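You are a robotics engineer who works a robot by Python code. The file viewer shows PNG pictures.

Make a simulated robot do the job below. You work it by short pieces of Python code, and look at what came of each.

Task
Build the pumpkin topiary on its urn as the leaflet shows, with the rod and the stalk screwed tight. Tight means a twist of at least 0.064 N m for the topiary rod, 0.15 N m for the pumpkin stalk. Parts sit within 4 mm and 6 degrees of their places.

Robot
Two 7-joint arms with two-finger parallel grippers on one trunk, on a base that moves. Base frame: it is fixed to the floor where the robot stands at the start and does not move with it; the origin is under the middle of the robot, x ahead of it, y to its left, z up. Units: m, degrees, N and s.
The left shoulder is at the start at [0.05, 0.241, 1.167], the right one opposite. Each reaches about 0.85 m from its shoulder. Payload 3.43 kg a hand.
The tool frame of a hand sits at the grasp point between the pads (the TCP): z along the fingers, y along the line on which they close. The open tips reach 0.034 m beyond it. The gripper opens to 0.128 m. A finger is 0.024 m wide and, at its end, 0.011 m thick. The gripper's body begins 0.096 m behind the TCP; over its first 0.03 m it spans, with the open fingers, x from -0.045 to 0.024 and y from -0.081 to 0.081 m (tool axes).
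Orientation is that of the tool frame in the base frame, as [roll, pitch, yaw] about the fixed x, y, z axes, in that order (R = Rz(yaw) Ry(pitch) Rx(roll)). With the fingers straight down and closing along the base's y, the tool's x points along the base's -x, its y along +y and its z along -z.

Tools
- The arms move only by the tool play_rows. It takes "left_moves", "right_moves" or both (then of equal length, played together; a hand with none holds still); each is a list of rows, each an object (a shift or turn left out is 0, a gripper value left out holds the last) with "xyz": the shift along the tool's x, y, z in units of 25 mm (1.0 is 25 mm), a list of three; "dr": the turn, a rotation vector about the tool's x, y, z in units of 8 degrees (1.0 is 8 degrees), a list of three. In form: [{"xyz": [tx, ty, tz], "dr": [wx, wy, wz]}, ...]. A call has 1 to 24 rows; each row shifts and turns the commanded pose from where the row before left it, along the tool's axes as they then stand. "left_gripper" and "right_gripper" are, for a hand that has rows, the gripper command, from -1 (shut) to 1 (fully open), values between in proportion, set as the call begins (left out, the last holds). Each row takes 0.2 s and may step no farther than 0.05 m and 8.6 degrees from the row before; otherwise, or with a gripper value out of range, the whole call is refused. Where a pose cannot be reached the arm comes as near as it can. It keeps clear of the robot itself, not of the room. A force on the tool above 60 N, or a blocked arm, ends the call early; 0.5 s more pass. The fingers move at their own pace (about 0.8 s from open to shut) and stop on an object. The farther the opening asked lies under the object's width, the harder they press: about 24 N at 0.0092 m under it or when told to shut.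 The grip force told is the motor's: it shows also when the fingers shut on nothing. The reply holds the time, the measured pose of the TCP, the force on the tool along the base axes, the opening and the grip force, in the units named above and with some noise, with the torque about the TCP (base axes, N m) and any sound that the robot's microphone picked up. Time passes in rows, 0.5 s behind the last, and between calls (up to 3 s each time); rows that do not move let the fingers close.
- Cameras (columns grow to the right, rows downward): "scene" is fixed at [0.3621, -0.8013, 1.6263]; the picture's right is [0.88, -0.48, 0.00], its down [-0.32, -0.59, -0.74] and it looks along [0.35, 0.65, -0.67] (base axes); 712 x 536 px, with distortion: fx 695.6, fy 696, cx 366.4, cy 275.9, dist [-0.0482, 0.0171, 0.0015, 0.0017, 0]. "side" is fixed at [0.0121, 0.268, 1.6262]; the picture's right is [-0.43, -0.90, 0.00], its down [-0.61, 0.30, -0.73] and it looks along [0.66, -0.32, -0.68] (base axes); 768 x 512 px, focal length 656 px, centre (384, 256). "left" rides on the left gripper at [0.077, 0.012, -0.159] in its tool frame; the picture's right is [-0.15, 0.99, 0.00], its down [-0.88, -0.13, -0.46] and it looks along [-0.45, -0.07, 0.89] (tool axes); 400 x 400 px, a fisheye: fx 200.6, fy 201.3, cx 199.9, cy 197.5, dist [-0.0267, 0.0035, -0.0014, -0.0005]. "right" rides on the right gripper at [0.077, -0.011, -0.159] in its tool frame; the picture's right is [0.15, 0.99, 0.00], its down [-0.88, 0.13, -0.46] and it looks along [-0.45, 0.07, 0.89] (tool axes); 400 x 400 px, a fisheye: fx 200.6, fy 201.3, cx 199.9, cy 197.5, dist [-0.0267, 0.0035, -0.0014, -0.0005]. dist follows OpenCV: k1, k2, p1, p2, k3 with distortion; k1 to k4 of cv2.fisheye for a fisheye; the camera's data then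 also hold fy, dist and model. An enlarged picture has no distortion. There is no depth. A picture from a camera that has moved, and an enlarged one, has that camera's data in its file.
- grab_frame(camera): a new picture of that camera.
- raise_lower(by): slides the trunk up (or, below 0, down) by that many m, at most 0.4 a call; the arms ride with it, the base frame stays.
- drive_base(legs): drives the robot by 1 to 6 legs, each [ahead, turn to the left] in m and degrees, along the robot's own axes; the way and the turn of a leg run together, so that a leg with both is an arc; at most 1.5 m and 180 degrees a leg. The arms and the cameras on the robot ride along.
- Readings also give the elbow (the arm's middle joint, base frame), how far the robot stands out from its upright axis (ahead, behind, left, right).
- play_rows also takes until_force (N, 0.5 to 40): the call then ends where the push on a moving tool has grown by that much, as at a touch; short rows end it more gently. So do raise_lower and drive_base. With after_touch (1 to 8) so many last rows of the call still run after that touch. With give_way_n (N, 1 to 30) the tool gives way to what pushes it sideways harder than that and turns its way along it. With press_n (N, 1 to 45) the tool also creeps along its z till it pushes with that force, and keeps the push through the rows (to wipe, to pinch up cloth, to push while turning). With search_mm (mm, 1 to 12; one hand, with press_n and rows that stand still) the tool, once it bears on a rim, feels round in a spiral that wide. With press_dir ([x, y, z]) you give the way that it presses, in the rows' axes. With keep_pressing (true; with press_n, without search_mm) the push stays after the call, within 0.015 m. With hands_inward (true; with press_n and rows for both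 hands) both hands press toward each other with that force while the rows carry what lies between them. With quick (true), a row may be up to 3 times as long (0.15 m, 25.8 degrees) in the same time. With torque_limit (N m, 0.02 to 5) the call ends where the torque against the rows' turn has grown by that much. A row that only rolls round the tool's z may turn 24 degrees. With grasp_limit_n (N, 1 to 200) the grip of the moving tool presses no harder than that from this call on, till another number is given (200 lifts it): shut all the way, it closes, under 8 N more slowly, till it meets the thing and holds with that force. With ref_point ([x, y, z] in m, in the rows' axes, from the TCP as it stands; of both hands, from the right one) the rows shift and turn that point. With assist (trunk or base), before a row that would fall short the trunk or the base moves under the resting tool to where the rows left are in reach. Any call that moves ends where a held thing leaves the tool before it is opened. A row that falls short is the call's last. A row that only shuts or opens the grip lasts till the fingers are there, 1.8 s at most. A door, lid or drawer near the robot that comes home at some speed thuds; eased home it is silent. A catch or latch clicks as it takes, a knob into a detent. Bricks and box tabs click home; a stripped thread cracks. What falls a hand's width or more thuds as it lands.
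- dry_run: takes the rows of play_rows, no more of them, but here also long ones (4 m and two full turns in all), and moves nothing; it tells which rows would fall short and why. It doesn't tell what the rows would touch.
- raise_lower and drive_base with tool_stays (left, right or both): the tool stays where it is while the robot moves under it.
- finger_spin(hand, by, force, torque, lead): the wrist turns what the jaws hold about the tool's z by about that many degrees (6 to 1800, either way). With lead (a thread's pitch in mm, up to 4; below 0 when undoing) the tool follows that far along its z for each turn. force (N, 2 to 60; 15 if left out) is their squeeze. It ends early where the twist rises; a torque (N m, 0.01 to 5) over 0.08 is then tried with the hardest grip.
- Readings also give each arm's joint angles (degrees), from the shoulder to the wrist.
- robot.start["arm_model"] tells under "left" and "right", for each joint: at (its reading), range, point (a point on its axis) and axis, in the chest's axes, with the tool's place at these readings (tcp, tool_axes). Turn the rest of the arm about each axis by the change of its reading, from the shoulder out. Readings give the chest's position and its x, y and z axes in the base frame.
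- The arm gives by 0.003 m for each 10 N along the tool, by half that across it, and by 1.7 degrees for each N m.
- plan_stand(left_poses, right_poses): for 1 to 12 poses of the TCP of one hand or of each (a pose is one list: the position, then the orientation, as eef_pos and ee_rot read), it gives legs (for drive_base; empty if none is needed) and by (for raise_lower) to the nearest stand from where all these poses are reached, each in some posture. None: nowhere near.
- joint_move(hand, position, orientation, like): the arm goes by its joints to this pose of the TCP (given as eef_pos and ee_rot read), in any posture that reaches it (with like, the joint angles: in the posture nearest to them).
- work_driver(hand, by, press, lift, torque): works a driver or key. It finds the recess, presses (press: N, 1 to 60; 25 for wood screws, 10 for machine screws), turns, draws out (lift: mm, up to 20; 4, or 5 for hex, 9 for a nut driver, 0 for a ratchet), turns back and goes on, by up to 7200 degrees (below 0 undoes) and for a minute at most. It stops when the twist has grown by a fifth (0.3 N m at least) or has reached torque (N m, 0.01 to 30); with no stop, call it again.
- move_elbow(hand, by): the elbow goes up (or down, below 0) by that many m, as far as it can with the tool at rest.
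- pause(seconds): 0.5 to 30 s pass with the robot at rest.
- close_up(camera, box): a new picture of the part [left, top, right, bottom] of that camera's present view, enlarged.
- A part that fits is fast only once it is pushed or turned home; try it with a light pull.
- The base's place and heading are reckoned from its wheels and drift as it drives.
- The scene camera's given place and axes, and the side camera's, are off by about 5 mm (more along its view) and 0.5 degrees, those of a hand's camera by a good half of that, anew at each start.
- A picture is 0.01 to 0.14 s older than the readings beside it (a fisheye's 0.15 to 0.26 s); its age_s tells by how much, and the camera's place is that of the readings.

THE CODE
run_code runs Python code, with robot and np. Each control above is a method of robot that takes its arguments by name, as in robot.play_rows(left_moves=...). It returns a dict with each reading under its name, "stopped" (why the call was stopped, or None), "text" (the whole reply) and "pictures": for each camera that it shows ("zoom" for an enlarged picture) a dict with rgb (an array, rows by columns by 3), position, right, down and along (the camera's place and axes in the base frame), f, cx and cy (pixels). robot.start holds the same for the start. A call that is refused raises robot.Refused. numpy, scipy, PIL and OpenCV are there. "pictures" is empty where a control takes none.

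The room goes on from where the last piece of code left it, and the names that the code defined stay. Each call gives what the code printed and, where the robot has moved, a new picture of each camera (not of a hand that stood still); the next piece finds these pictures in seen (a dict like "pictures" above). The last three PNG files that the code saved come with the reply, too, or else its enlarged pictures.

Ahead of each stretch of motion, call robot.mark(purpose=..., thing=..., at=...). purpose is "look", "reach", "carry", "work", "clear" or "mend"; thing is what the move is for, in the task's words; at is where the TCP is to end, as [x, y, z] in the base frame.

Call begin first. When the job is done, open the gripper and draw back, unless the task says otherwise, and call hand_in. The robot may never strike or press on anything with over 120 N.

Request:
begin()

```text
The code runs in /workdir/runs/start0.
clock: 0.0
left_eef_pos: [0.424, 0.1198, 1.1696]
left_ee_rot: [180.0, 0.1, 179.9]
left_ft_force: [0.0, 0.1, -0.5]
left_ft_torque: [-0.02, 0.01, 0.01]
left_opening: 0.1283
left_grip_force: 0.0
left_joint angles: [114.2, 28.0, -78.3, 89.9, -67.1, 111.9, -111.4]
left_elbow: [0.3071, 0.3698, 1.2871]
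right_eef_pos: [0.2879, -0.2356, 1.1089]
right_ee_rot: [179.9, 0.0, 180.0]
right_ft_force: [0.5, -0.3, 0.3]
right_ft_torque: [0.01, -0.01, 0.0]
right_opening: 0.1281
right_grip_force: 0.0
right_joint angles: [-8.1, 131.8, 37.0, 129.4, -43.1, 80.6, -127.4]
right_elbow: [0.0983, -0.4664, 1.3781]
trunk travel left (down, up): [-0.338, 0.063]
robot x, y, heading: [-0.0006, 0.0001, -0.2]
stands out: [0.469, 0.28, 0.436, 0.535]
chest position: [-0.0006, -0.0005, 1.1651]
chest axes: [[1.0, 0.0, 0.0], [0.0, 1.0, 0.0], [0.0, 0.0, 1.0]]
at 0 s; pictures: scene, right, left, side
```

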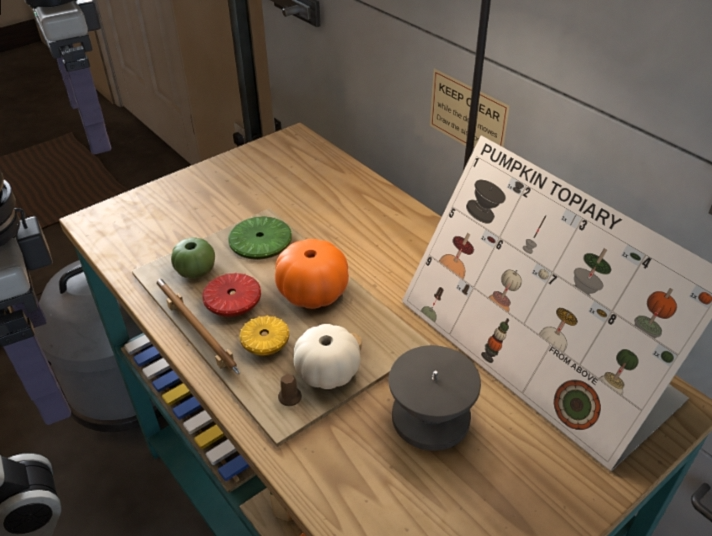

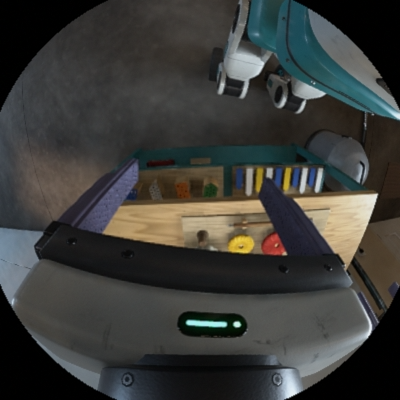

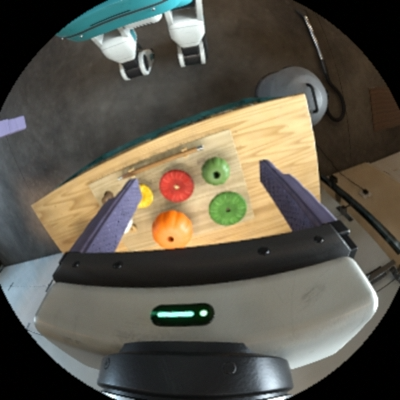

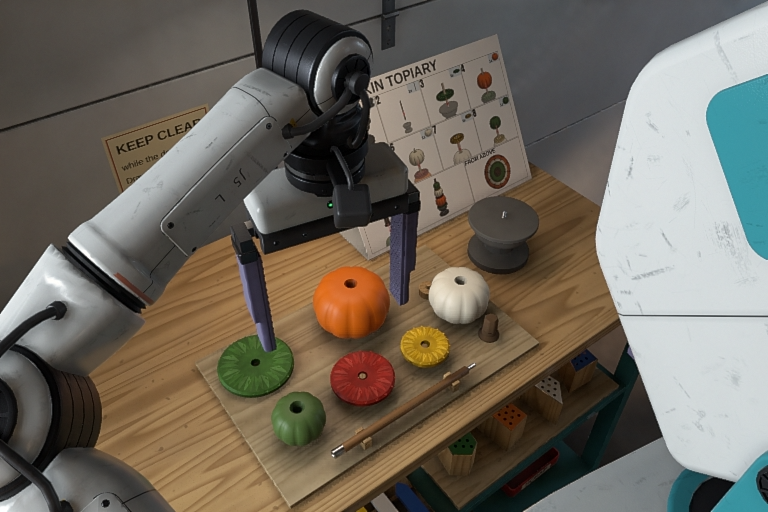

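```python
from PIL import Image
import json
def save(p,name):
    Image.fromarray(np.asarray(p['rgb']).astype(np.uint8)).save(name)
print(robot.start.keys())
for k,v in robot.start['pictures'].items():
    print(k,{a:(b if a!='rgb' else b.shape) for a,b in v.items()})
print(robot.start['arm_model'])
r=robot.close_up(camera='scene',box=[400,130,712,480]); save(r['pictures']['zoom'],'a.png')
print({a:(b if a!='rgb' else b.shape) for a,b in r['pictures']['zoom'].items()})
r=robot.close_up(camera='scene',box=[440,150,590,290]); save(r['pictures']['zoom'],'b.png')
r=robot.close_up(camera='scene',box=[560,210,712,350]); save(r['pictures']['zoom'],'c.png')
```

```text
dict_keys(['stopped', 'text', 'clock', 'left_eef_pos', 'left_ee_rot', 'left_ft_force', 'left_ft_torque', 'left_opening', 'left_grip_force', 'left_joint angles', 'left_elbow', 'right_eef_pos', 'right_ee_rot', 'right_ft_force', 'right_ft_torque', 'right_opening', 'right_grip_force', 'right_joint angles', 'right_elbow', 'trunk travel left (down, up)', 'robot x, y, heading', 'stands out', 'chest position', 'chest axes', 'pictures', 'arm_model'])
scene {'position': array([ 0.3621, -0.8013,  1.6263]), 'right': array([ 0.8783, -0.4782,  0.    ]), 'down': array([-0.3205, -0.5886, -0.7422]), 'along': array([ 0.3549,  0.6519, -0.6702]), 'f': 695.6, 'cx': 366.4, 'cy': 275.9, 'fy': 696.0, 'dist': array([-0.0482,  0.0171,  0.0015,  0.0017,  0.    ]), 'model': 'radial', 'age_s': 0.024, 'rgb': (536, 712, 3)}
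right {'position': array([ 0.2112, -0.2468,  1.2652]), 'right': array([-0.1461,  0.9892,  0.0016]), 'down': array([0.8805, 0.1293, 0.4561]), 'along': array([ 0.451 ,  0.068 , -0.8899]), 'f': 200.6, 'cx': 199.9, 'cy': 197.5, 'fy': 201.3, 'dist': array([-0.0267,  0.0035, -0.0014, -0.0005]), 'model': 'fisheye', 'age_s': 0.211, 'rgb': (400, 400, 3)}
left {'position': array([0.3467, 0.1318, 1.329 ]), 'right': array([0.1468, 0.9891, 0.001 ]), 'down': array([ 0.8797, -0.131 ,  0.4571]), 'along': array([ 0.4522, -0.0662, -0.8894]), 'f': 200.6, 'cx': 199.9, 'cy': 197.5, 'fy': 201.3, 'dist': array([-0.0267,  0.0035, -0.0014, -0.0005]), 'model': 'fisheye', 'age_s': 0.205, 'rgb': (400, 400, 3)}
side {'position': array([0.0121, 0.268 , 1.6262]), 'right': array([-0.4344, -0.9007,  0.    ]), 'down': array([-0.6137,  0.296 , -0.732 ]), 'along': array([ 0.6593, -0.318 , -0.6813]), 'f': 655.5, 'cx': 384.0, 'cy': 256.0, 'age_s': 0.05, 'rgb': (512, 768, 3)}
{'left': {'at': [114.22, 27.96, -78.33, 89.89, -67.13, 111.89, -111.35], 'range': [[-66.0, 170.0], [-23.0, 147.0], [-147.0, 147.0], [2.0, 144.0], [-164.0, 164.0], [-115.0, 115.0], [-172.0, 172.0]], 'point': [[0.05, 0.1768, 0.0], [0.05, 0.2412, 0.0], [0.1249, 0.2848, 0.0337], [0.3064, 0.3692, 0.1198], [0.3549, 0.2957, 0.1629], [0.4237, 0.1194, 0.2391], [0.4238, 0.1194, 0.1841]], 'axis': [[0.0, -1.0, 0.0], [-0.4103, 0.0, 0.912], [-0.8055, -0.4689, -0.3624], [0.4883, -0.1786, -0.8542], [-0.3373, 0.8641, -0.3735], [0.9314, 0.3641, 0.0012], [-0.0014, 0.0002, 1.0]], 'slides': [False, False, False, False, False, False, False], 'tcp': [0.424, 0.1193, 0.0031], 'tool_axes': [[-1.0, 0.0, -0.0014], [0.0, 1.0, -0.0002], [0.0014, -0.0002, -1.0]]}, 'right': {'at': [-8.12, 131.8, 37.04, 129.4, -43.08, 80.59, -127.43], 'range': [[-66.0, 170.0], [-23.0, 147.0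], [-147.0, 147.0], [2.0, 144.0], [-164.0, 164.0], [-115.0, 115.0], [-172.0, 172.0]], 'point': [[0.05, -0.1767, 0.0], [0.05, -0.2411, 0.0], [0.0588, -0.3105, 0.0614], [0.0962, -0.4642, 0.2112], [0.1661, -0.3954, 0.21], [0.2885, -0.2356, 0.1769], [0.2885, -0.2356, 0.1219]], 'axis': [[0.0, -1.0, 0.0], [-0.99, 0.0, 0.1412], [0.0941, -0.7455, 0.6598], [-0.5123, 0.532, 0.6741], [0.5999, 0.7834, -0.1624], [-0.794, 0.608, 0.0002], [0.0005, 0.001, -1.0]], 'slides': [False, False, False, False, False, False, False], 'tcp': [0.2886, -0.2354, -0.0591], 'tool_axes': [[-1.0, 0.0002, -0.0005], [0.0002, 1.0, 0.001], [0.0005, 0.001, -1.0]]}}
{'position': array([ 0.3621, -0.8013,  1.6263]), 'right': array([ 0.8783, -0.4782,  0.    ]), 'down': array([-0.3205, -0.5886, -0.7422]), 'along': array([ 0.3549,  0.6519, -0.6702]), 'f': 1058.9, 'cx': 141.5, 'cy': 225.0, 'age_s': 0.024, 'rgb': (539, 712, 3)}
at 0 s; pictures: a.png, b.png, c.png
```

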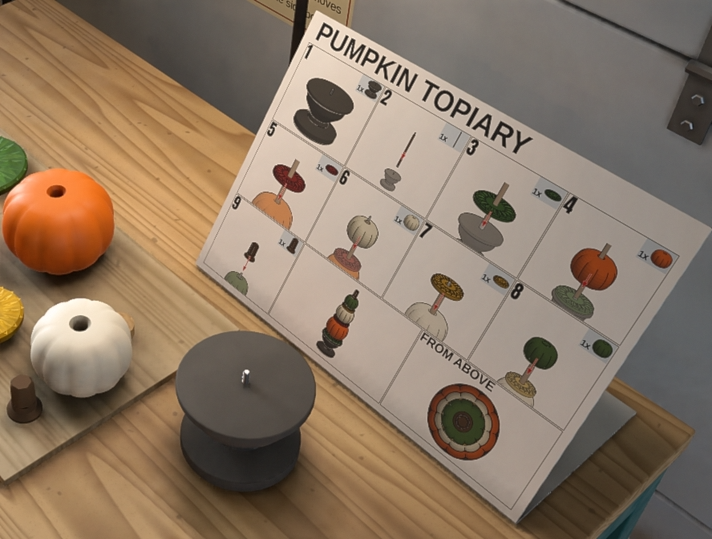

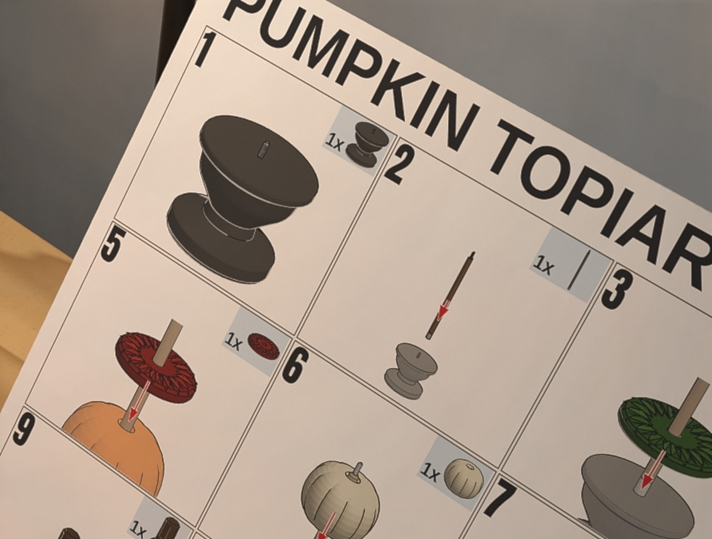

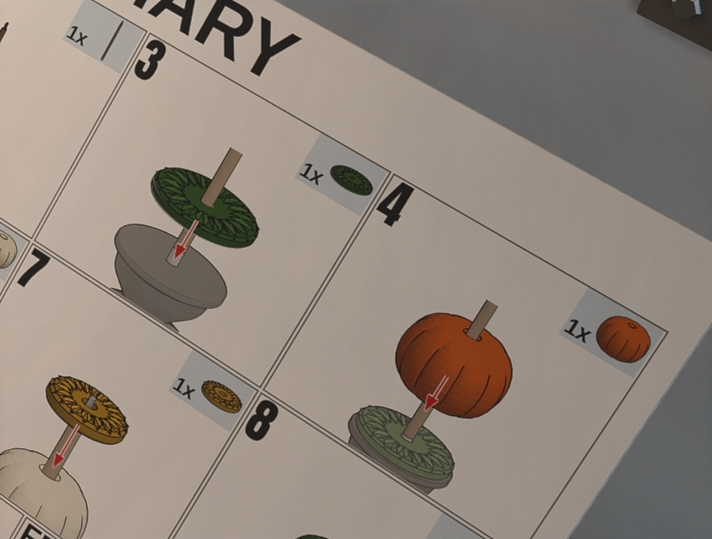

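```python
def zoom(cam,box,name):
    r=robot.close_up(camera=cam,box=box); p=r['pictures']['zoom']; save(p,name); return p
zoom('scene',[400,250,540,380],'a.png')
zoom('scene',[520,310,680,450],'b.png')
zoom('scene',[130,200,400,440],'c.png')
```

```text
at 0 s; pictures: a.png, b.png, c.png
```

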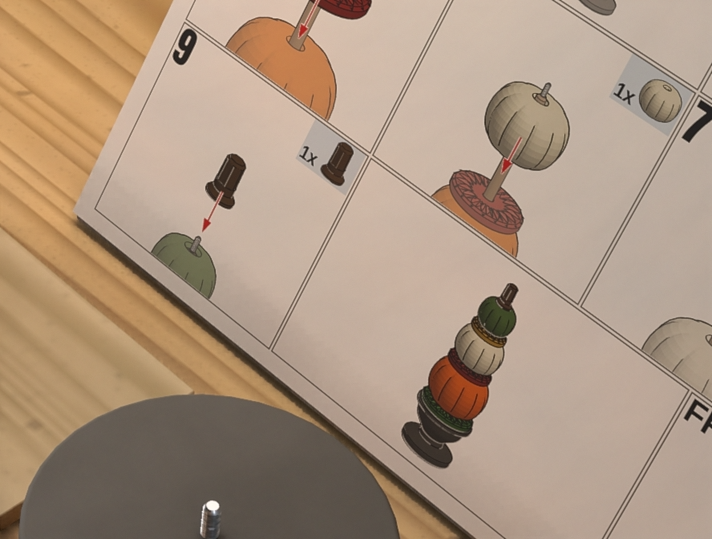

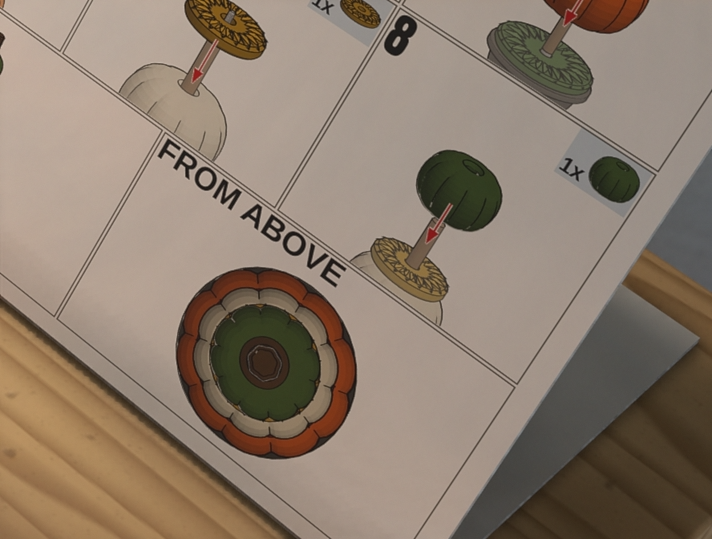

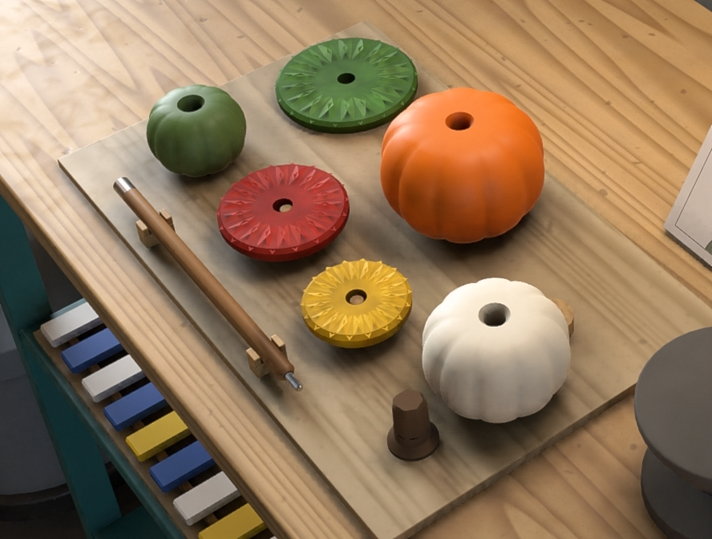

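```python
Z={}
Z['s1']=zoom('side',[400,240,530,370],'a.png')
Z['s2']=zoom('side',[315,345,495,475],'b.png')
Z['s3']=zoom('side',[200,250,410,460],'c.png')
```

```text
at 0 s; pictures: a.png, b.png, c.png
```

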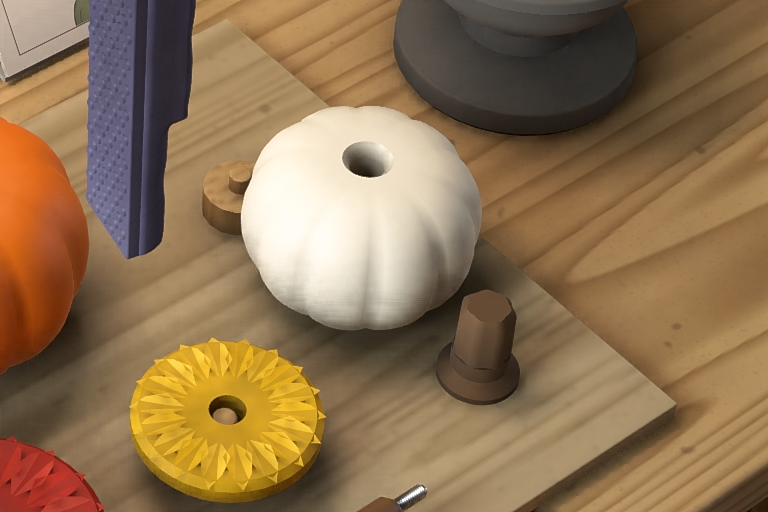

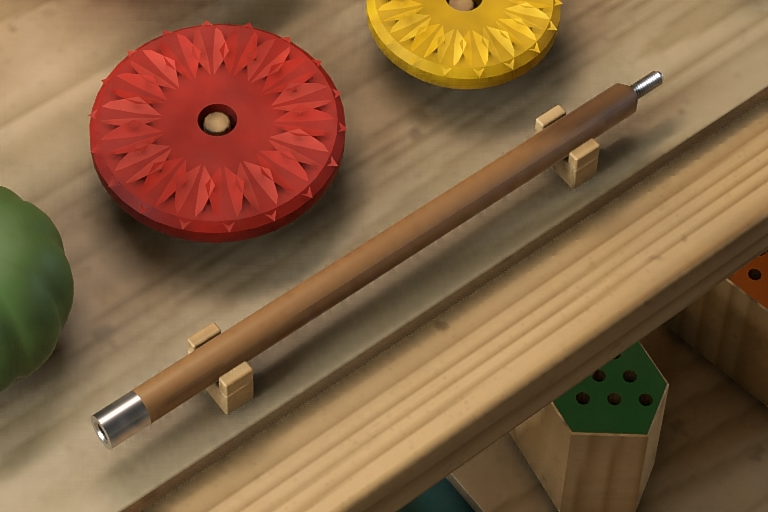

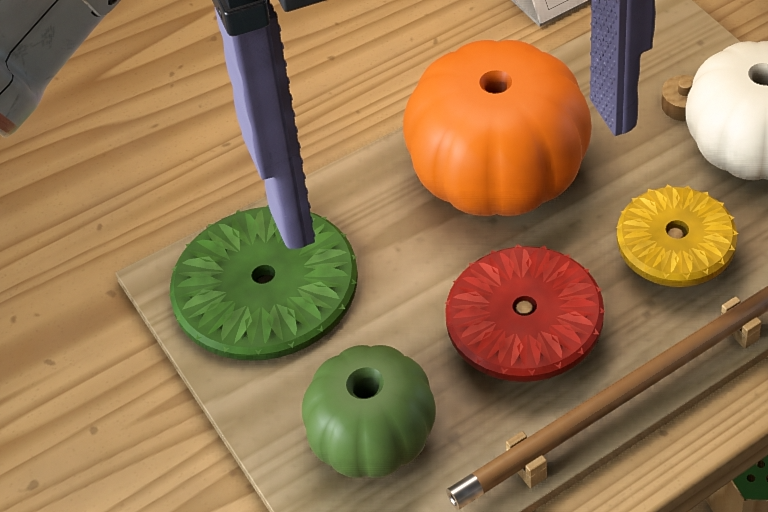

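```python
import cv2
from scipy.spatial.transform import Rotation as Rot
def ray(p,u,v):
    f=p['f']; fy=p.get('fy',f)
    if p.get('model')=='fisheye':
        K=np.array([[f,0,p['cx']],[0,fy,p['cy']],[0,0,1.]])
        x,y=cv2.fisheye.undistortPoints(np.array([[[u,v]]],float),K,np.array(p['dist'],float))[0,0]
    elif p.get('model')=='radial':
        K=np.array([[f,0,p['cx']],[0,fy,p['cy']],[0,0,1.]])
        x,y=cv2.undistortPoints(np.array([[[u,v]]],float),K,np.array(p['dist'],float))[0,0]
    else:
        x=(u-p['cx'])/f; y=(v-p['cy'])/fy
    d=x*np.array(p['right'])+y*np.array(p['down'])+np.array(p['along'])
    return np.array(p['position'],float),d/np.linalg.norm(d)
def proj(p,X):
    X=np.atleast_2d(np.array(X,float)); d=X-np.array(p['position'])
    c=np.stack([d@p['right'],d@p['down'],d@p['along']],1)
    f=p['f']; fy=p.get('fy',f); K=np.array([[f,0,p['cx']],[0,fy,p['cy']],[0,0,1.]])
    if p.get('model')=='fisheye':
        uv=cv2.fisheye.projectPoints(c[None],np.zeros(3),np.zeros(3),K,np.array(p['dist'],float))[0][0]
    elif p.get('model')=='radial':
        uv=cv2.projectPoints(c,np.zeros(3),np.zeros(3),K,np.array(p['dist'],float))[0][:,0]
    else:
        uv=np.stack([f*c[:,0]/c[:,2]+p['cx'],fy*c[:,1]/c[:,2]+p['cy']],1)
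    return uv if len(uv)>1 else uv[0]
def tri(*obs):
    A=np.zeros((3,3));b=np.zeros(3);R=[]
    for p,u,v in obs:
        o,d=ray(p,u,v); M=np.eye(3)-np.outer(d,d); A+=M;b+=M@o;R.append((o,M))
    X=np.linalg.solve(A,b)
    return X,[round(float(np.linalg.norm(M@(X-o))),4) for o,M in R]
def onz(p,u,v,z):
    o,d=ray(p,u,v); return o+d*(z-o[2])/d[2]
np.set_printoptions(precision=4,suppress=True,linewidth=150)
Z['u_sc']=zoom('scene',[370,335,500,455],'a.png')
Z['u_si']=zoom('side',[450,185,560,280],'b.png')
Z['r_sc']=zoom('scene',[140,265,320,415],'c.png')
for k in Z: print(k,{a:b for a,b in Z[k].items() if a!='rgb'})
```

```text
s1 {'position': array([0.0121, 0.268 , 1.6262]), 'right': array([-0.4344, -0.9007,  0.    ]), 'down': array([-0.6137,  0.296 , -0.732 ]), 'along': array([ 0.6593, -0.318 , -0.6813]), 'f': 2581.8, 'cx': 65.0, 'cy': 63.0, 'age_s': 0.05}
s2 {'position': array([0.0121, 0.268 , 1.6262]), 'right': array([-0.4344, -0.9007,  0.    ]), 'down': array([-0.6137,  0.296 , -0.732 ]), 'along': array([ 0.6593, -0.318 , -0.6813]), 'f': 2581.8, 'cx': 301.3, 'cy': -350.5, 'age_s': 0.05}
s3 {'position': array([0.0121, 0.268 , 1.6262]), 'right': array([-0.4344, -0.9007,  0.    ]), 'down': array([-0.6137,  0.296 , -0.732 ]), 'along': array([ 0.6593, -0.318 , -0.6813]), 'f': 1598.2, 'cx': 576.6, 'cy': 14.6, 'age_s': 0.05}
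u_sc {'position': array([ 0.3621, -0.8013,  1.6263]), 'right': array([ 0.8783, -0.4782,  0.    ]), 'down': array([-0.3205, -0.5886, -0.7422]), 'along': array([ 0.3549,  0.6519, -0.6702]), 'f': 3112.2, 'cx': 48.3, 'cy': -264.4, 'age_s': 0.024}
u_si {'position': array([0.0121, 0.268 , 1.6262]), 'right': array([-0.4344, -0.9007,  0.    ]), 'down': array([-0.6137,  0.296 , -0.732 ]), 'along': array([ 0.6593, -0.318 , -0.6813]), 'f': 3532.9, 'cx': -268.1, 'cy': 382.7, 'age_s': 0.05}
r_sc {'position': array([ 0.3621, -0.8013,  1.6263]), 'right': array([ 0.8783, -0.4782,  0.    ]), 'down': array([-0.3205, -0.5886, -0.7422]), 'along': array([ 0.3549,  0.6519, -0.6702]), 'f': 2483.8, 'cx': 846.2, 'cy': 39.3, 'age_s': 0.024}
at 0 s; pictures: a.png, b.png, c.png
```

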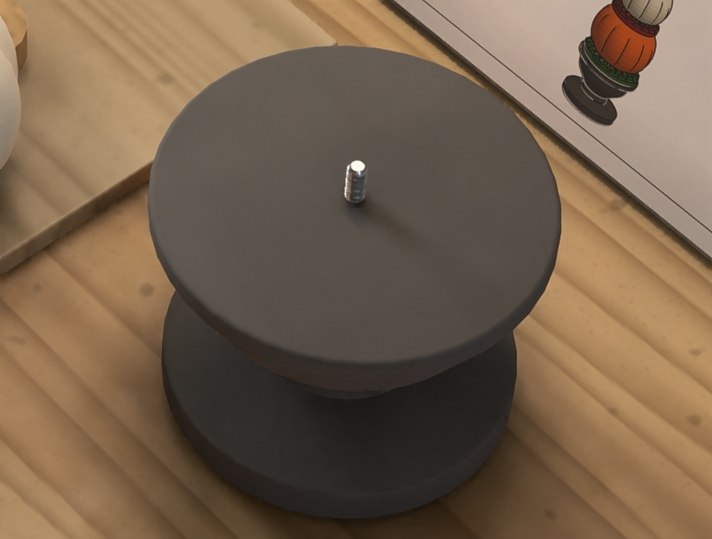

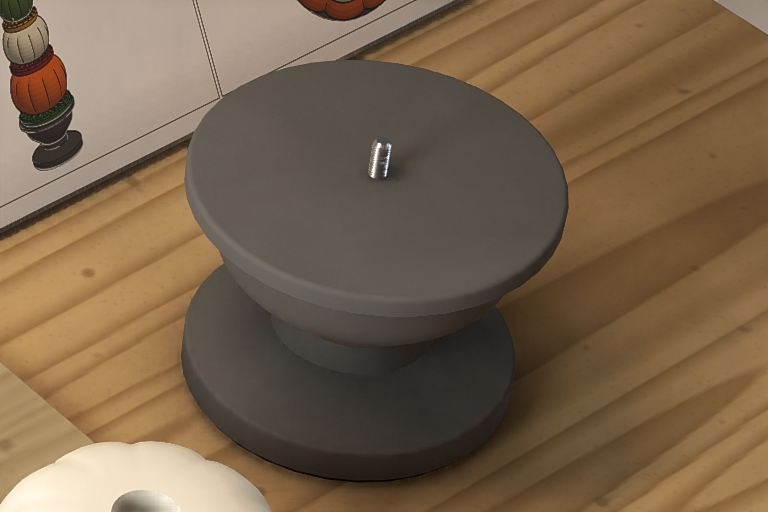

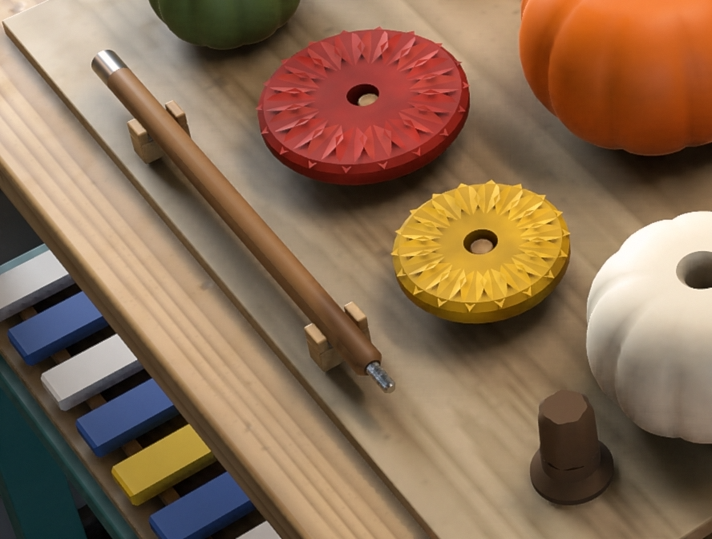

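```python
Z['all_sc']=zoom('scene',[130,200,400,440],'c.png')
S=robot.start['pictures']
P={}
def T(n,*o):
    X,e=tri(*o);P[n]=X;print(n,X,e)
T('stud_top',(Z['u_sc'],357.5,166),(Z['u_si'],382,143))
T('stud_base',(Z['u_sc'],355,198),(Z['u_si'],378,174))
T('rod_tip',(Z['r_sc'],390,387),(Z['s2'],659,77))
T('rod_sh',(Z['r_sc'],371,365),(Z['s2'],630,95))
T('rod_sock',(Z['r_sc'],102,58),(Z['s2'],101,433))
T('red',(Z['r_sc'],363,95),(Z['s2'],217,120))
T('yel',(Z['r_sc'],481,241),(Z['s1'],227,410))
T('white',(Z['all_sc'],494,314),(Z['s1'],367,159))
T('stalk',(Z['r_sc'],564,406),(Z['s1'],487,306))
T('orange',(Z['all_sc'],459,121),(Z['s3'],495,81))
T('gw',(Z['all_sc'],346,78),(Z['s3'],263,274))
T('gp',(Z['all_sc'],190,103),(Z['s3'],364,382))
T('boardA',(Z['all_sc'],361,23),(Z['s3'],117,274))
T('boardB',(S['scene'],277,442),(Z['s1'],676,405))
T('boardC',(Z['all_sc'],58,158),(S['side'],291,504))
T('boardD',(Z['u_sc'],336,44),(Z['s1'],228,20))
print(np.linalg.norm(P['rod_tip']-P['rod_sock']),np.linalg.norm(P['rod_sh']-P['rod_sock']))
for k in P: print(k,proj(S['left'],P[k]),proj(S['right'],P[k]))
Z['l0']=zoom('left',[90,120,260,260],'a.png')
Z['r0']=zoom('right',[170,190,310,270],'b.png')
```

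```text
stud_top [ 0.7317 -0.3122  0.8998] [0.0041, 0.0041]
stud_base [ 0.7317 -0.3129  0.8861] [0.0037, 0.0037]
rod_tip [ 0.5122 -0.1242  0.8262] [0.0038, 0.0038]
rod_sh [ 0.5095 -0.1095  0.8266] [0.0037, 0.0037]
rod_sock [0.4639 0.129  0.8286] [0.004, 0.004]
red [0.5627 0.0402 0.8337] [0.0036, 0.0036]
yel [ 0.5752 -0.0721  0.8336] [0.0038, 0.0038]
white [ 0.6368 -0.1688  0.8759] [0.0036, 0.0036]
stalk [ 0.5662 -0.1855  0.8483] [0.0034, 0.0034]
orange [0.6924 0.0005 0.8929] [0.0033, 0.0033]
gw [0.6663 0.1747 0.8202] [0.0036, 0.0036]
gp [0.5331 0.1517 0.8633] [0.0032, 0.0032]
boardA [0.7139 0.2571 0.8081] [0.0014, 0.0014]
boardB [ 0.5173 -0.2498  0.8066] [0.0043, 0.0043]
boardC [0.4319 0.2022 0.8102] [0.0034, 0.0034]
boardD [ 0.8041 -0.1979  0.806 ] [0.0037, 0.0037]
0.25784921036890973 0.2428526623065685
stud_top [ 87.9769 256.3318] [153.8163 290.1361]
stud_base [ 89.3324 253.7155] [154.2705 286.7106]
rod_tip [119.7259 179.7396] [228.1827 227.4171]
rod_sh [123.885 178.061] [233.6518 227.2194]
rod_sock [205.3978 148.0063] [311.5966 221.6341]
red [178.1163 188.5251] [276.4063 247.1025]
yel [141.1246 197.942 ] [240.8862 248.0511]
white [114.37   226.9125] [204.9421 270.5463]
stalk [105.0897 202.5211] [202.8873 245.4972]
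orange [171.7083 240.8255] [255.1577 288.7409]
gw [229.6051 211.9056] [296.6638 267.5271]
gp [218.5708 176.7878] [312.7023 247.0338]
boardA [255.3653 218.998 ] [307.0424 273.3383]
boardB [ 89.2423 185.3303] [182.2213 219.4661]
boardC [231.3657 131.2211] [329.7019 211.7257]
boardD [130.2752 253.0945] [189.2042 285.3192]
at 0 s; pictures: c.png, a.png, b.png
```

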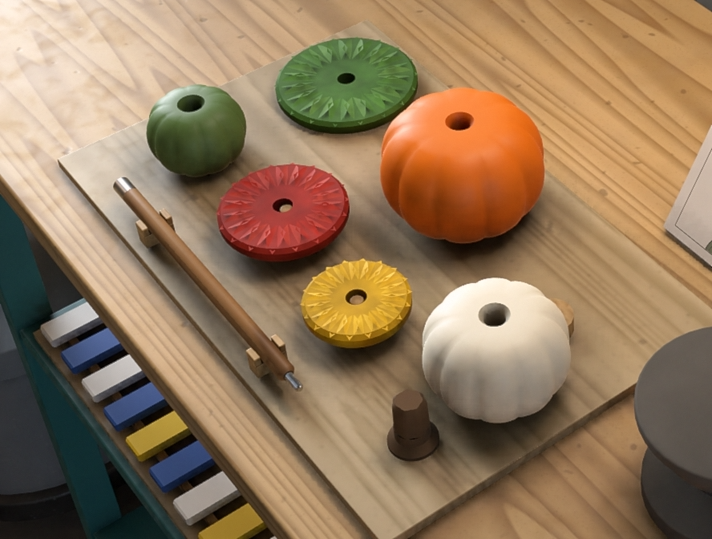

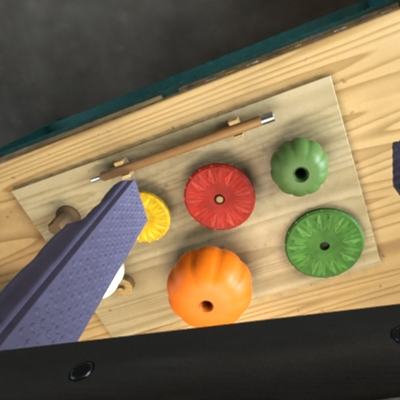

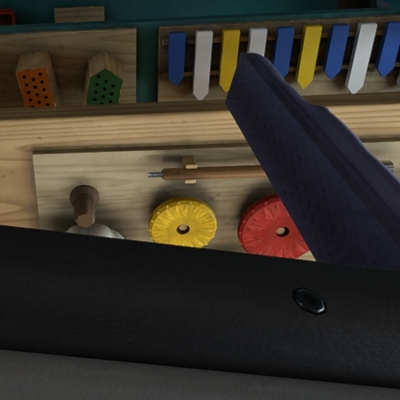

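```python
def up(p,name,k=2.5):
    im=Image.fromarray(np.asarray(p['rgb']).astype(np.uint8)); im=im.resize((int(im.width*k),int(im.height*k)),Image.LANCZOS); im.save(name)
up(S['left'],'a.png'); up(S['right'],'b.png')
Z['lh_si']=zoom('side',[200,130,450,370],'c.png')
print(robot.plan_stand(right_poses=[[0.73,-0.312,1.13,180,0,180],[0.73,-0.312,1.2,180,0,180]])['text'])
```

```text
legs: [[0.0, -45.0], [0.2121, 0.0], [0.0, 75.0]]
by: 0.0
at 0 s; pictures: scene, side, a.png, b.png, c.png
```

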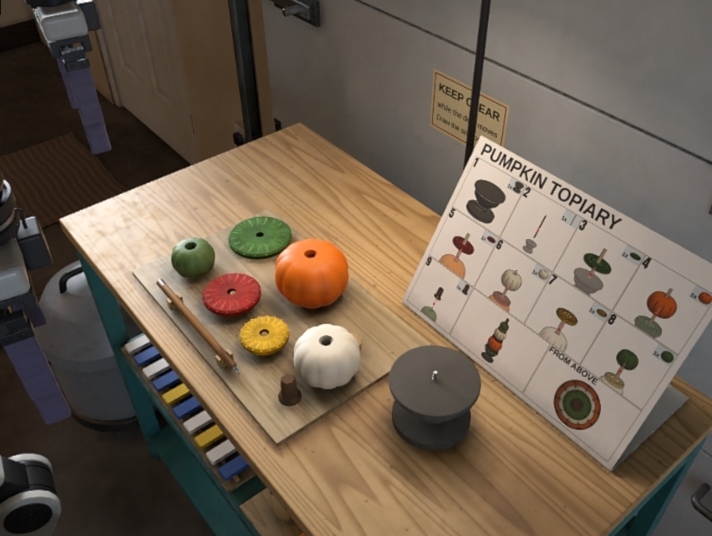

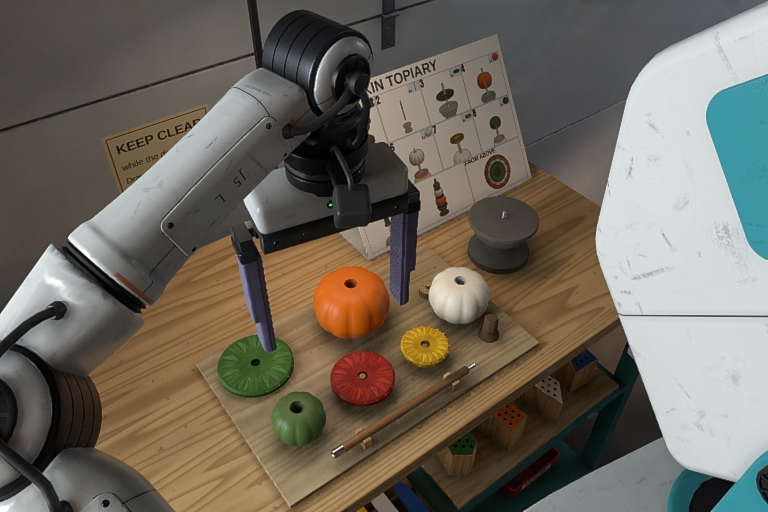

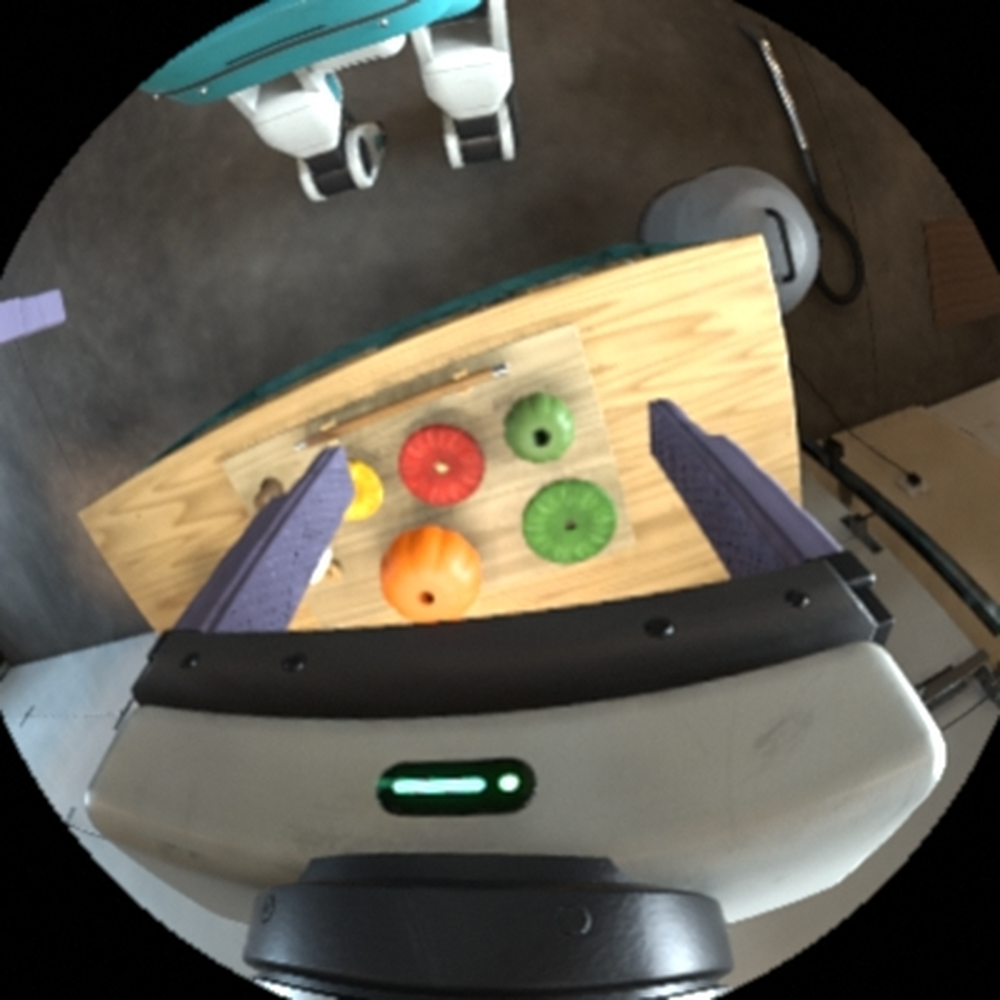

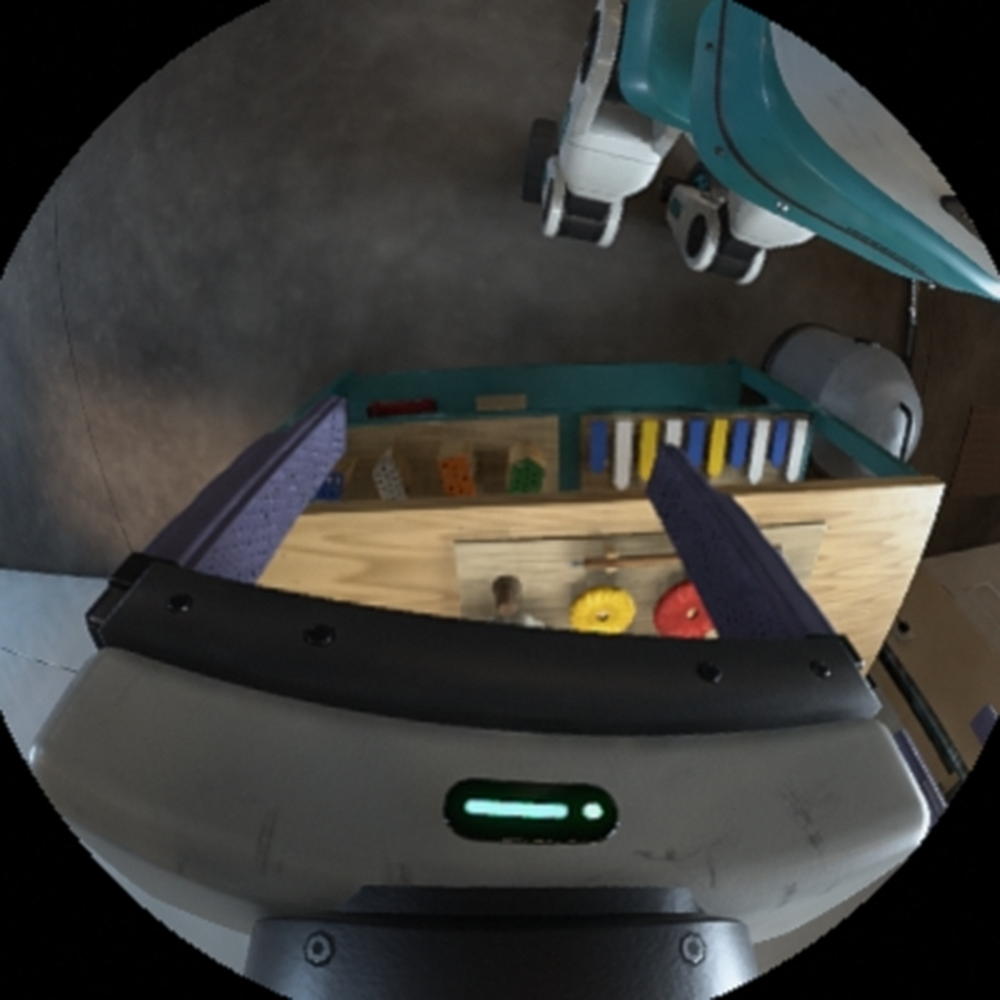

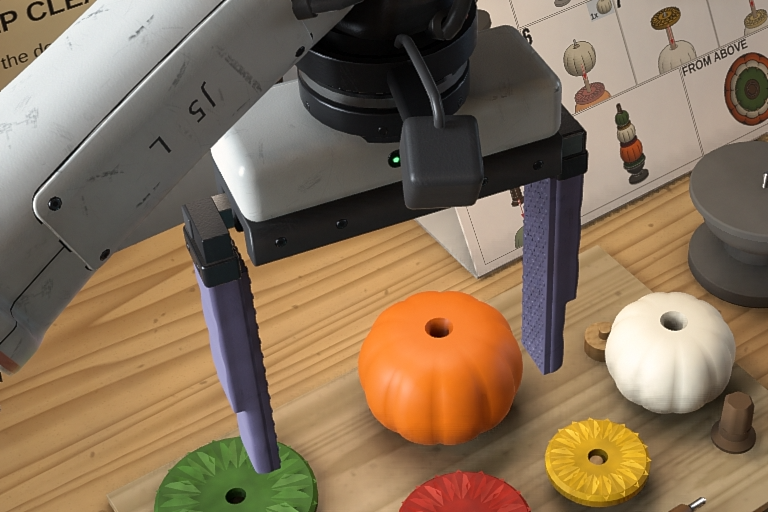

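```python
L0=S['left'];R0=S['right']
T('kneeR',(L0,340/2.5,190/2.5),(R0,578/2.5,238/2.5))
T('kneeL',(L0,483/2.5,162/2.5),(R0,725/2.5,275/2.5))
T('tabNL',(L0,762/2.5,235/2.5),(R0,943/2.5,484/2.5),(S['scene'],60,220))
print('tabNR',onz(L0,79/2.5,514/2.5,0.80))
print('tabFL',onz(S['scene'],300,123,0.80))
print('tabFR',onz(S['side'],537,166,0.80))
T('leafBL',(S['scene'],403,301),(S['side'],369,259))
T('leafBR',(S['scene'],612,470),(S['side'],532,178))
print('leafTL',[onz(S['scene'],482,137,z) for z in (1.0,1.05,1.1)])
print('leafTR',[onz(S['side'],497,35,z) for z in (1.0,1.05,1.1)])
def RR(rpy): return Rot.from_euler('xyz',rpy,degrees=True).as_matrix()
st=robot.start
for h in('left','right'):
    R=RR(st[h+'_ee_rot']);p=np.array(st[h+'_eef_pos'])
    for sy in(-1,1):
        for sx in(-1,1):
            X=p+R@np.array([sx*.012,sy*.064,.034])
            print(h,sx,sy,X,proj(S['scene'],X),proj(S['side'],X),proj(S[h],X)*2.5)
Z['f1']=zoom('side',[355,235,445,320],'a.png')
Z['f2']=zoom('scene',[40,70,150,170],'b.png')
Z['f3']=zoom('scene',[0,330,110,440],'c.png')
```

```text
kneeR [ 0.1608 -0.1263  0.4282] [0.0037, 0.0037]
kneeL [0.1649 0.1321 0.4458] [0.0078, 0.0078]
tabNL [0.3406 0.4312 0.8015] [0.003, 0.005, 0.0075]
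tabNR [ 0.5496 -0.6085  0.8   ]
tabFL [0.919  0.5489 0.8   ]
tabFR [ 0.9256 -0.5412  0.8   ]
leafBL [ 0.8187 -0.0883  0.8025] [0.0035, 0.0035]
leafBR [ 0.8986 -0.5058  0.8016] [0.0045, 0.0045]
leafTL [array([1.0411, 0.0275, 1.    ]), array([ 0.9869, -0.0387,  1.05  ]), array([ 0.9327, -0.1048,  1.1   ])]
leafTR [array([ 1.1525, -0.5579,  1.    ]), array([ 1.0615, -0.4919,  1.05  ]), array([ 0.9704, -0.426 ,  1.1   ])]
left -1 -1 [0.4359 0.0558 1.1356] [106.5414 152.4123] [390.7633 290.8085] [360.0974 493.9217]
left 1 -1 [0.4119 0.0558 1.1356] [ 88.3177 157.2386] [401.158  306.1886] [346.0831 444.3676]
left -1 1 [0.4362 0.1838 1.1356] [ 86.8869 111.0866] [273.1218 331.6409] [648.8809 455.3911]
left 1 1 [0.4122 0.1838 1.1356] [ 70.0896 115.1763] [281.2148 349.0525] [647.0967 402.3381]
right -1 -1 [ 0.2999 -0.2995  1.0748] [ 66.314  412.7811] [723.3615 307.8656] [346.0861 457.0685]
right 1 -1 [ 0.2759 -0.2995  1.0748] [ 41.2987 422.2723] [740.0772 322.2139] [347.7088 403.3383]
right -1 1 [ 0.2999 -0.1715  1.075 ] [ 43.8696 329.1753] [635.8391 345.9445] [638.8896 496.2295]
right 1 1 [ 0.2759 -0.1715  1.075 ] [ 21.4067 336.7872] [651.5364 362.0177] [653.1955 446.0355]
at 0 s; pictures: a.png, b.png, c.png
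```

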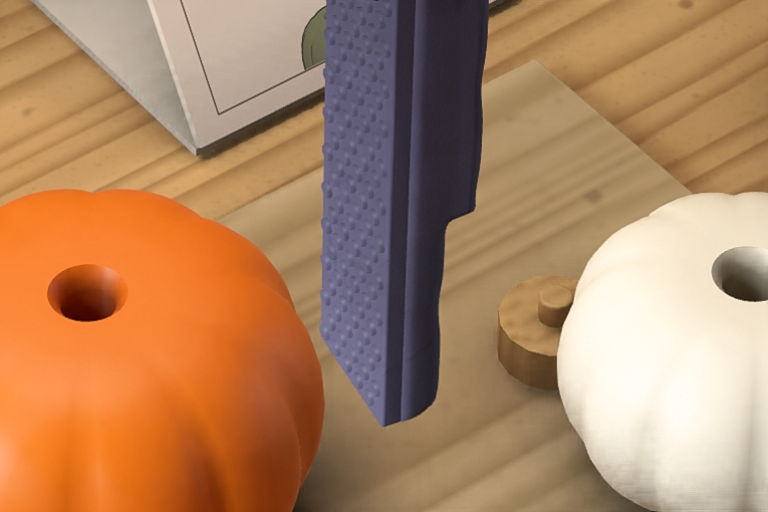

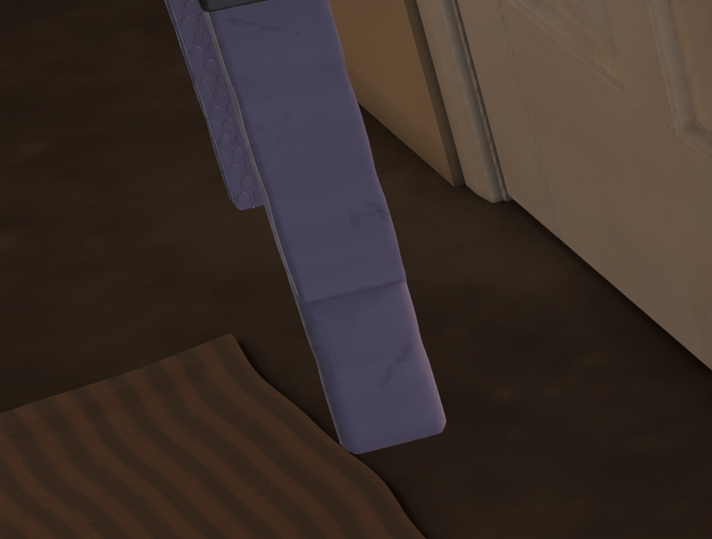

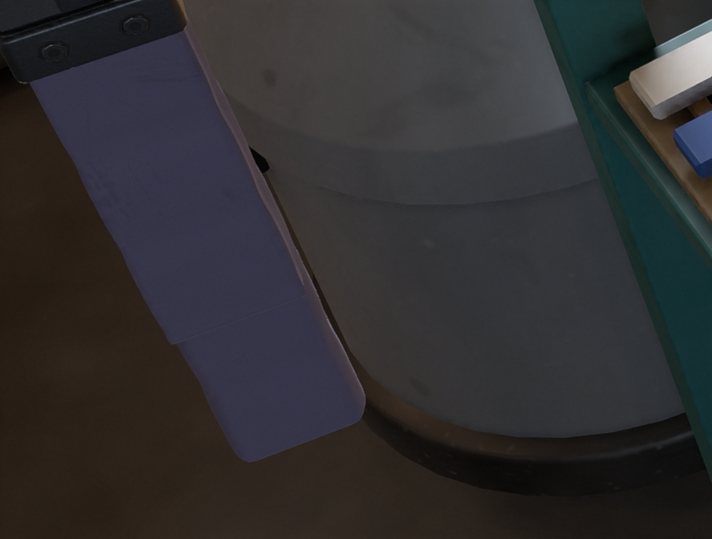

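```python
from scipy.optimize import least_squares
# ---- bundle adjustment
OBS=[]  # (cam, pic, u, v, name or known XYZ, sigma in rad)
def meta(p): return {a:b for a,b in p.items() if a!='rgb'}
def ob(cam,p,u,v,what,sig=None,Rt=None):
    o,d=ray(p,u,v)
    if sig is None: sig=0.0007 if cam in('scene','side') else 0.002
    OBS.append(dict(cam=cam,o=o,d=d,what=what,sig=sig,Rt=Rt))
pairs={'stud_top':(('u_sc',357.5,166),('u_si',382,143)),'stud_base':(('u_sc',355,198),('u_si',378,174)),
'rod_tip':(('r_sc',390,387),('s2',659,77)),'rod_sh':(('r_sc',371,365),('s2',630,95)),'rod_sock':(('r_sc',102,58),('s2',101,433)),
'red':(('r_sc',363,95),('s2',217,120)),'yel':(('r_sc',481,241),('s1',227,410)),'white':(('all_sc',494,314),('s1',367,159)),
'stalk':(('r_sc',564,406),('s1',487,306)),'orange':(('all_sc',459,121),('s3',495,81)),'gw':(('all_sc',346,78),('s3',263,274)),'gp':(('all_sc',190,103),('s3',364,382)),
'boardD':(('u_sc',336,44),('s1',228,20))}
for n,(a,b) in pairs.items():
    ob('scene',Z[a[0]],a[1],a[2],n); ob('side',Z[b[0]],b[1],b[2],n)
RL0=RR(st['left_ee_rot']);RR0=RR(st['right_ee_rot'])
for n,u,v in[('red',219.5,199),('gp',301,174),('gw',324,245.5),('orange',206.5,306),('rod_tip',91,180.5),('rod_sock',274,117),('boardC',331,75),('boardB',13,187)]:
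    ob('left',Z['l0'],u,v,n,Rt=RL0)
for n,u,v in[('yel',183,229),('red',281,231),('rod_tip',148.5,174.5),('boardB',33,153)]:
    ob('right',Z['r0'],u,v,n,Rt=RR0)
ob('side',Z['s1'],676,405,'boardB'); ob('scene',Z['all_sc'],58,158,'boardC')
def tp(h,x,y,z,s=st): return np.array(s[h+'_eef_pos'])+RR(s[h+'_ee_rot'])@np.array([x,y,z])
ob('side',Z['f1'],352,381,tp('left',0,-.064,.034),0.002)
ob('scene',Z['f2'],395,443,tp('left',0,-.074,.034),0.002)
ob('scene',Z['f3'],305,441,tp('right',0,-.074,.034),0.002)
CAMS=['scene','side','left','right']
CE={c:np.zeros(6) for c in CAMS}
def corr(cam,o,d,Rt=None,e=None):
    e=CE[cam] if e is None else e
    t,w=e[:3],e[3:]
    if Rt is not None: t=Rt@t; w=Rt@w
    return o+t,Rot.from_rotvec(w).apply(d)
def BA(verbose=True):
    names=sorted({o['what'] for o in OBS if isinstance(o['what'],str)})
    x0=np.concatenate([CE[c] for c in CAMS]+[P[n] for n in names])
    def res(x):
        r=[]
        for i,c in enumerate(CAMS):
            e=x[6*i:6*i+6]; k=1 if i<2 else .55
            r+=list(e[:3]/(0.004*k))+list(e[3:]/(np.radians(.35)*k))
        for o in OBS:
            i=CAMS.index(o['cam']); oo,d=corr(o['cam'],o['o'],o['d'],o['Rt'],x[6*i:6*i+6])
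            X=x[24+3*names.index(o['what']):][:3] if isinstance(o['what'],str) else o['what']
            v=(X-oo)/np.linalg.norm(X-oo); r+=list((v-d)/o['sig'])
        return np.array(r)
    s=least_squares(res,x0,x_scale=0.003)
    cov=np.linalg.inv(s.jac.T@s.jac)
    for i,c in enumerate(CAMS):
        CE[c]=s.x[6*i:6*i+6]; print(c,CE[c][:3],np.degrees(CE[c][3:]))
    for i,n in enumerate(names):
        P[n]=s.x[24+3*i:27+3*i]
        if verbose: print(n,P[n],np.sqrt(np.diag(cov)[24+3*i:27+3*i]))
    print(np.round(np.linalg.norm(s.fun[24:].reshape(-1,3),axis=1),1))
BA()
```

```text
scene [-0.0017  0.0001 -0.0025] [-0.1682  0.231   0.0921]
side [ 0.0016 -0.0016 -0.002 ] [-0.1066  0.0923  0.0961]
left [ 0.0005  0.0011 -0.001 ] [ 0.0032 -0.0224 -0.024 ]
right [-0.0009 -0.001   0.0005] [ 0.0599 -0.0274  0.0607]
boardB [ 0.5134 -0.2527  0.8035] [0.0022 0.0019 0.0035]
boardC [0.4277 0.2015 0.8054] [0.0017 0.0022 0.0032]
boardD [ 0.8003 -0.1994  0.8034] [0.0025 0.0019 0.003 ]
gp [0.5293 0.149  0.8607] [0.0017 0.0016 0.0024]
gw [0.6621 0.1721 0.8173] [0.0022 0.0019 0.0028]
orange [ 0.6888 -0.0013  0.8901] [0.0019 0.0016 0.0022]
red [0.5592 0.0376 0.8313] [0.0016 0.0015 0.0023]
rod_sh [ 0.5063 -0.112   0.8246] [0.0015 0.0015 0.0022]
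rod_sock [0.4609 0.1258 0.826 ] [0.0016 0.0016 0.0025]
rod_tip [ 0.5092 -0.1268  0.8246] [0.0015 0.0014 0.0021]
stalk [ 0.563  -0.1876  0.8463] [0.0016 0.0015 0.0022]
stud_base [ 0.7286 -0.3142  0.8838] [0.0021 0.0018 0.0026]
stud_top [ 0.7287 -0.3134  0.8975] [0.0021 0.0018 0.0025]
white [ 0.6335 -0.1706  0.8737] [0.0017 0.0016 0.0022]
yel [ 0.5718 -0.0743  0.8315] [0.0016 0.0015 0.0022]
[0.6 0.7 0.1 0.1 0.1 0.6 0.2 0.2 0.5 1.  0.1 0.1 0.2 0.3 0.  0.  0.3 0.3 0.6 0.3 0.1 0.3 0.4 0.7 0.1 0.1 0.3 0.7 0.3 0.6 1.4 1.7 0.9 2.2 0.5 0.1 0.5
 0.5 1.2 0.7 0.1 0.9 0.5]
at 0 s; pictures: none, as the robot has not moved
```

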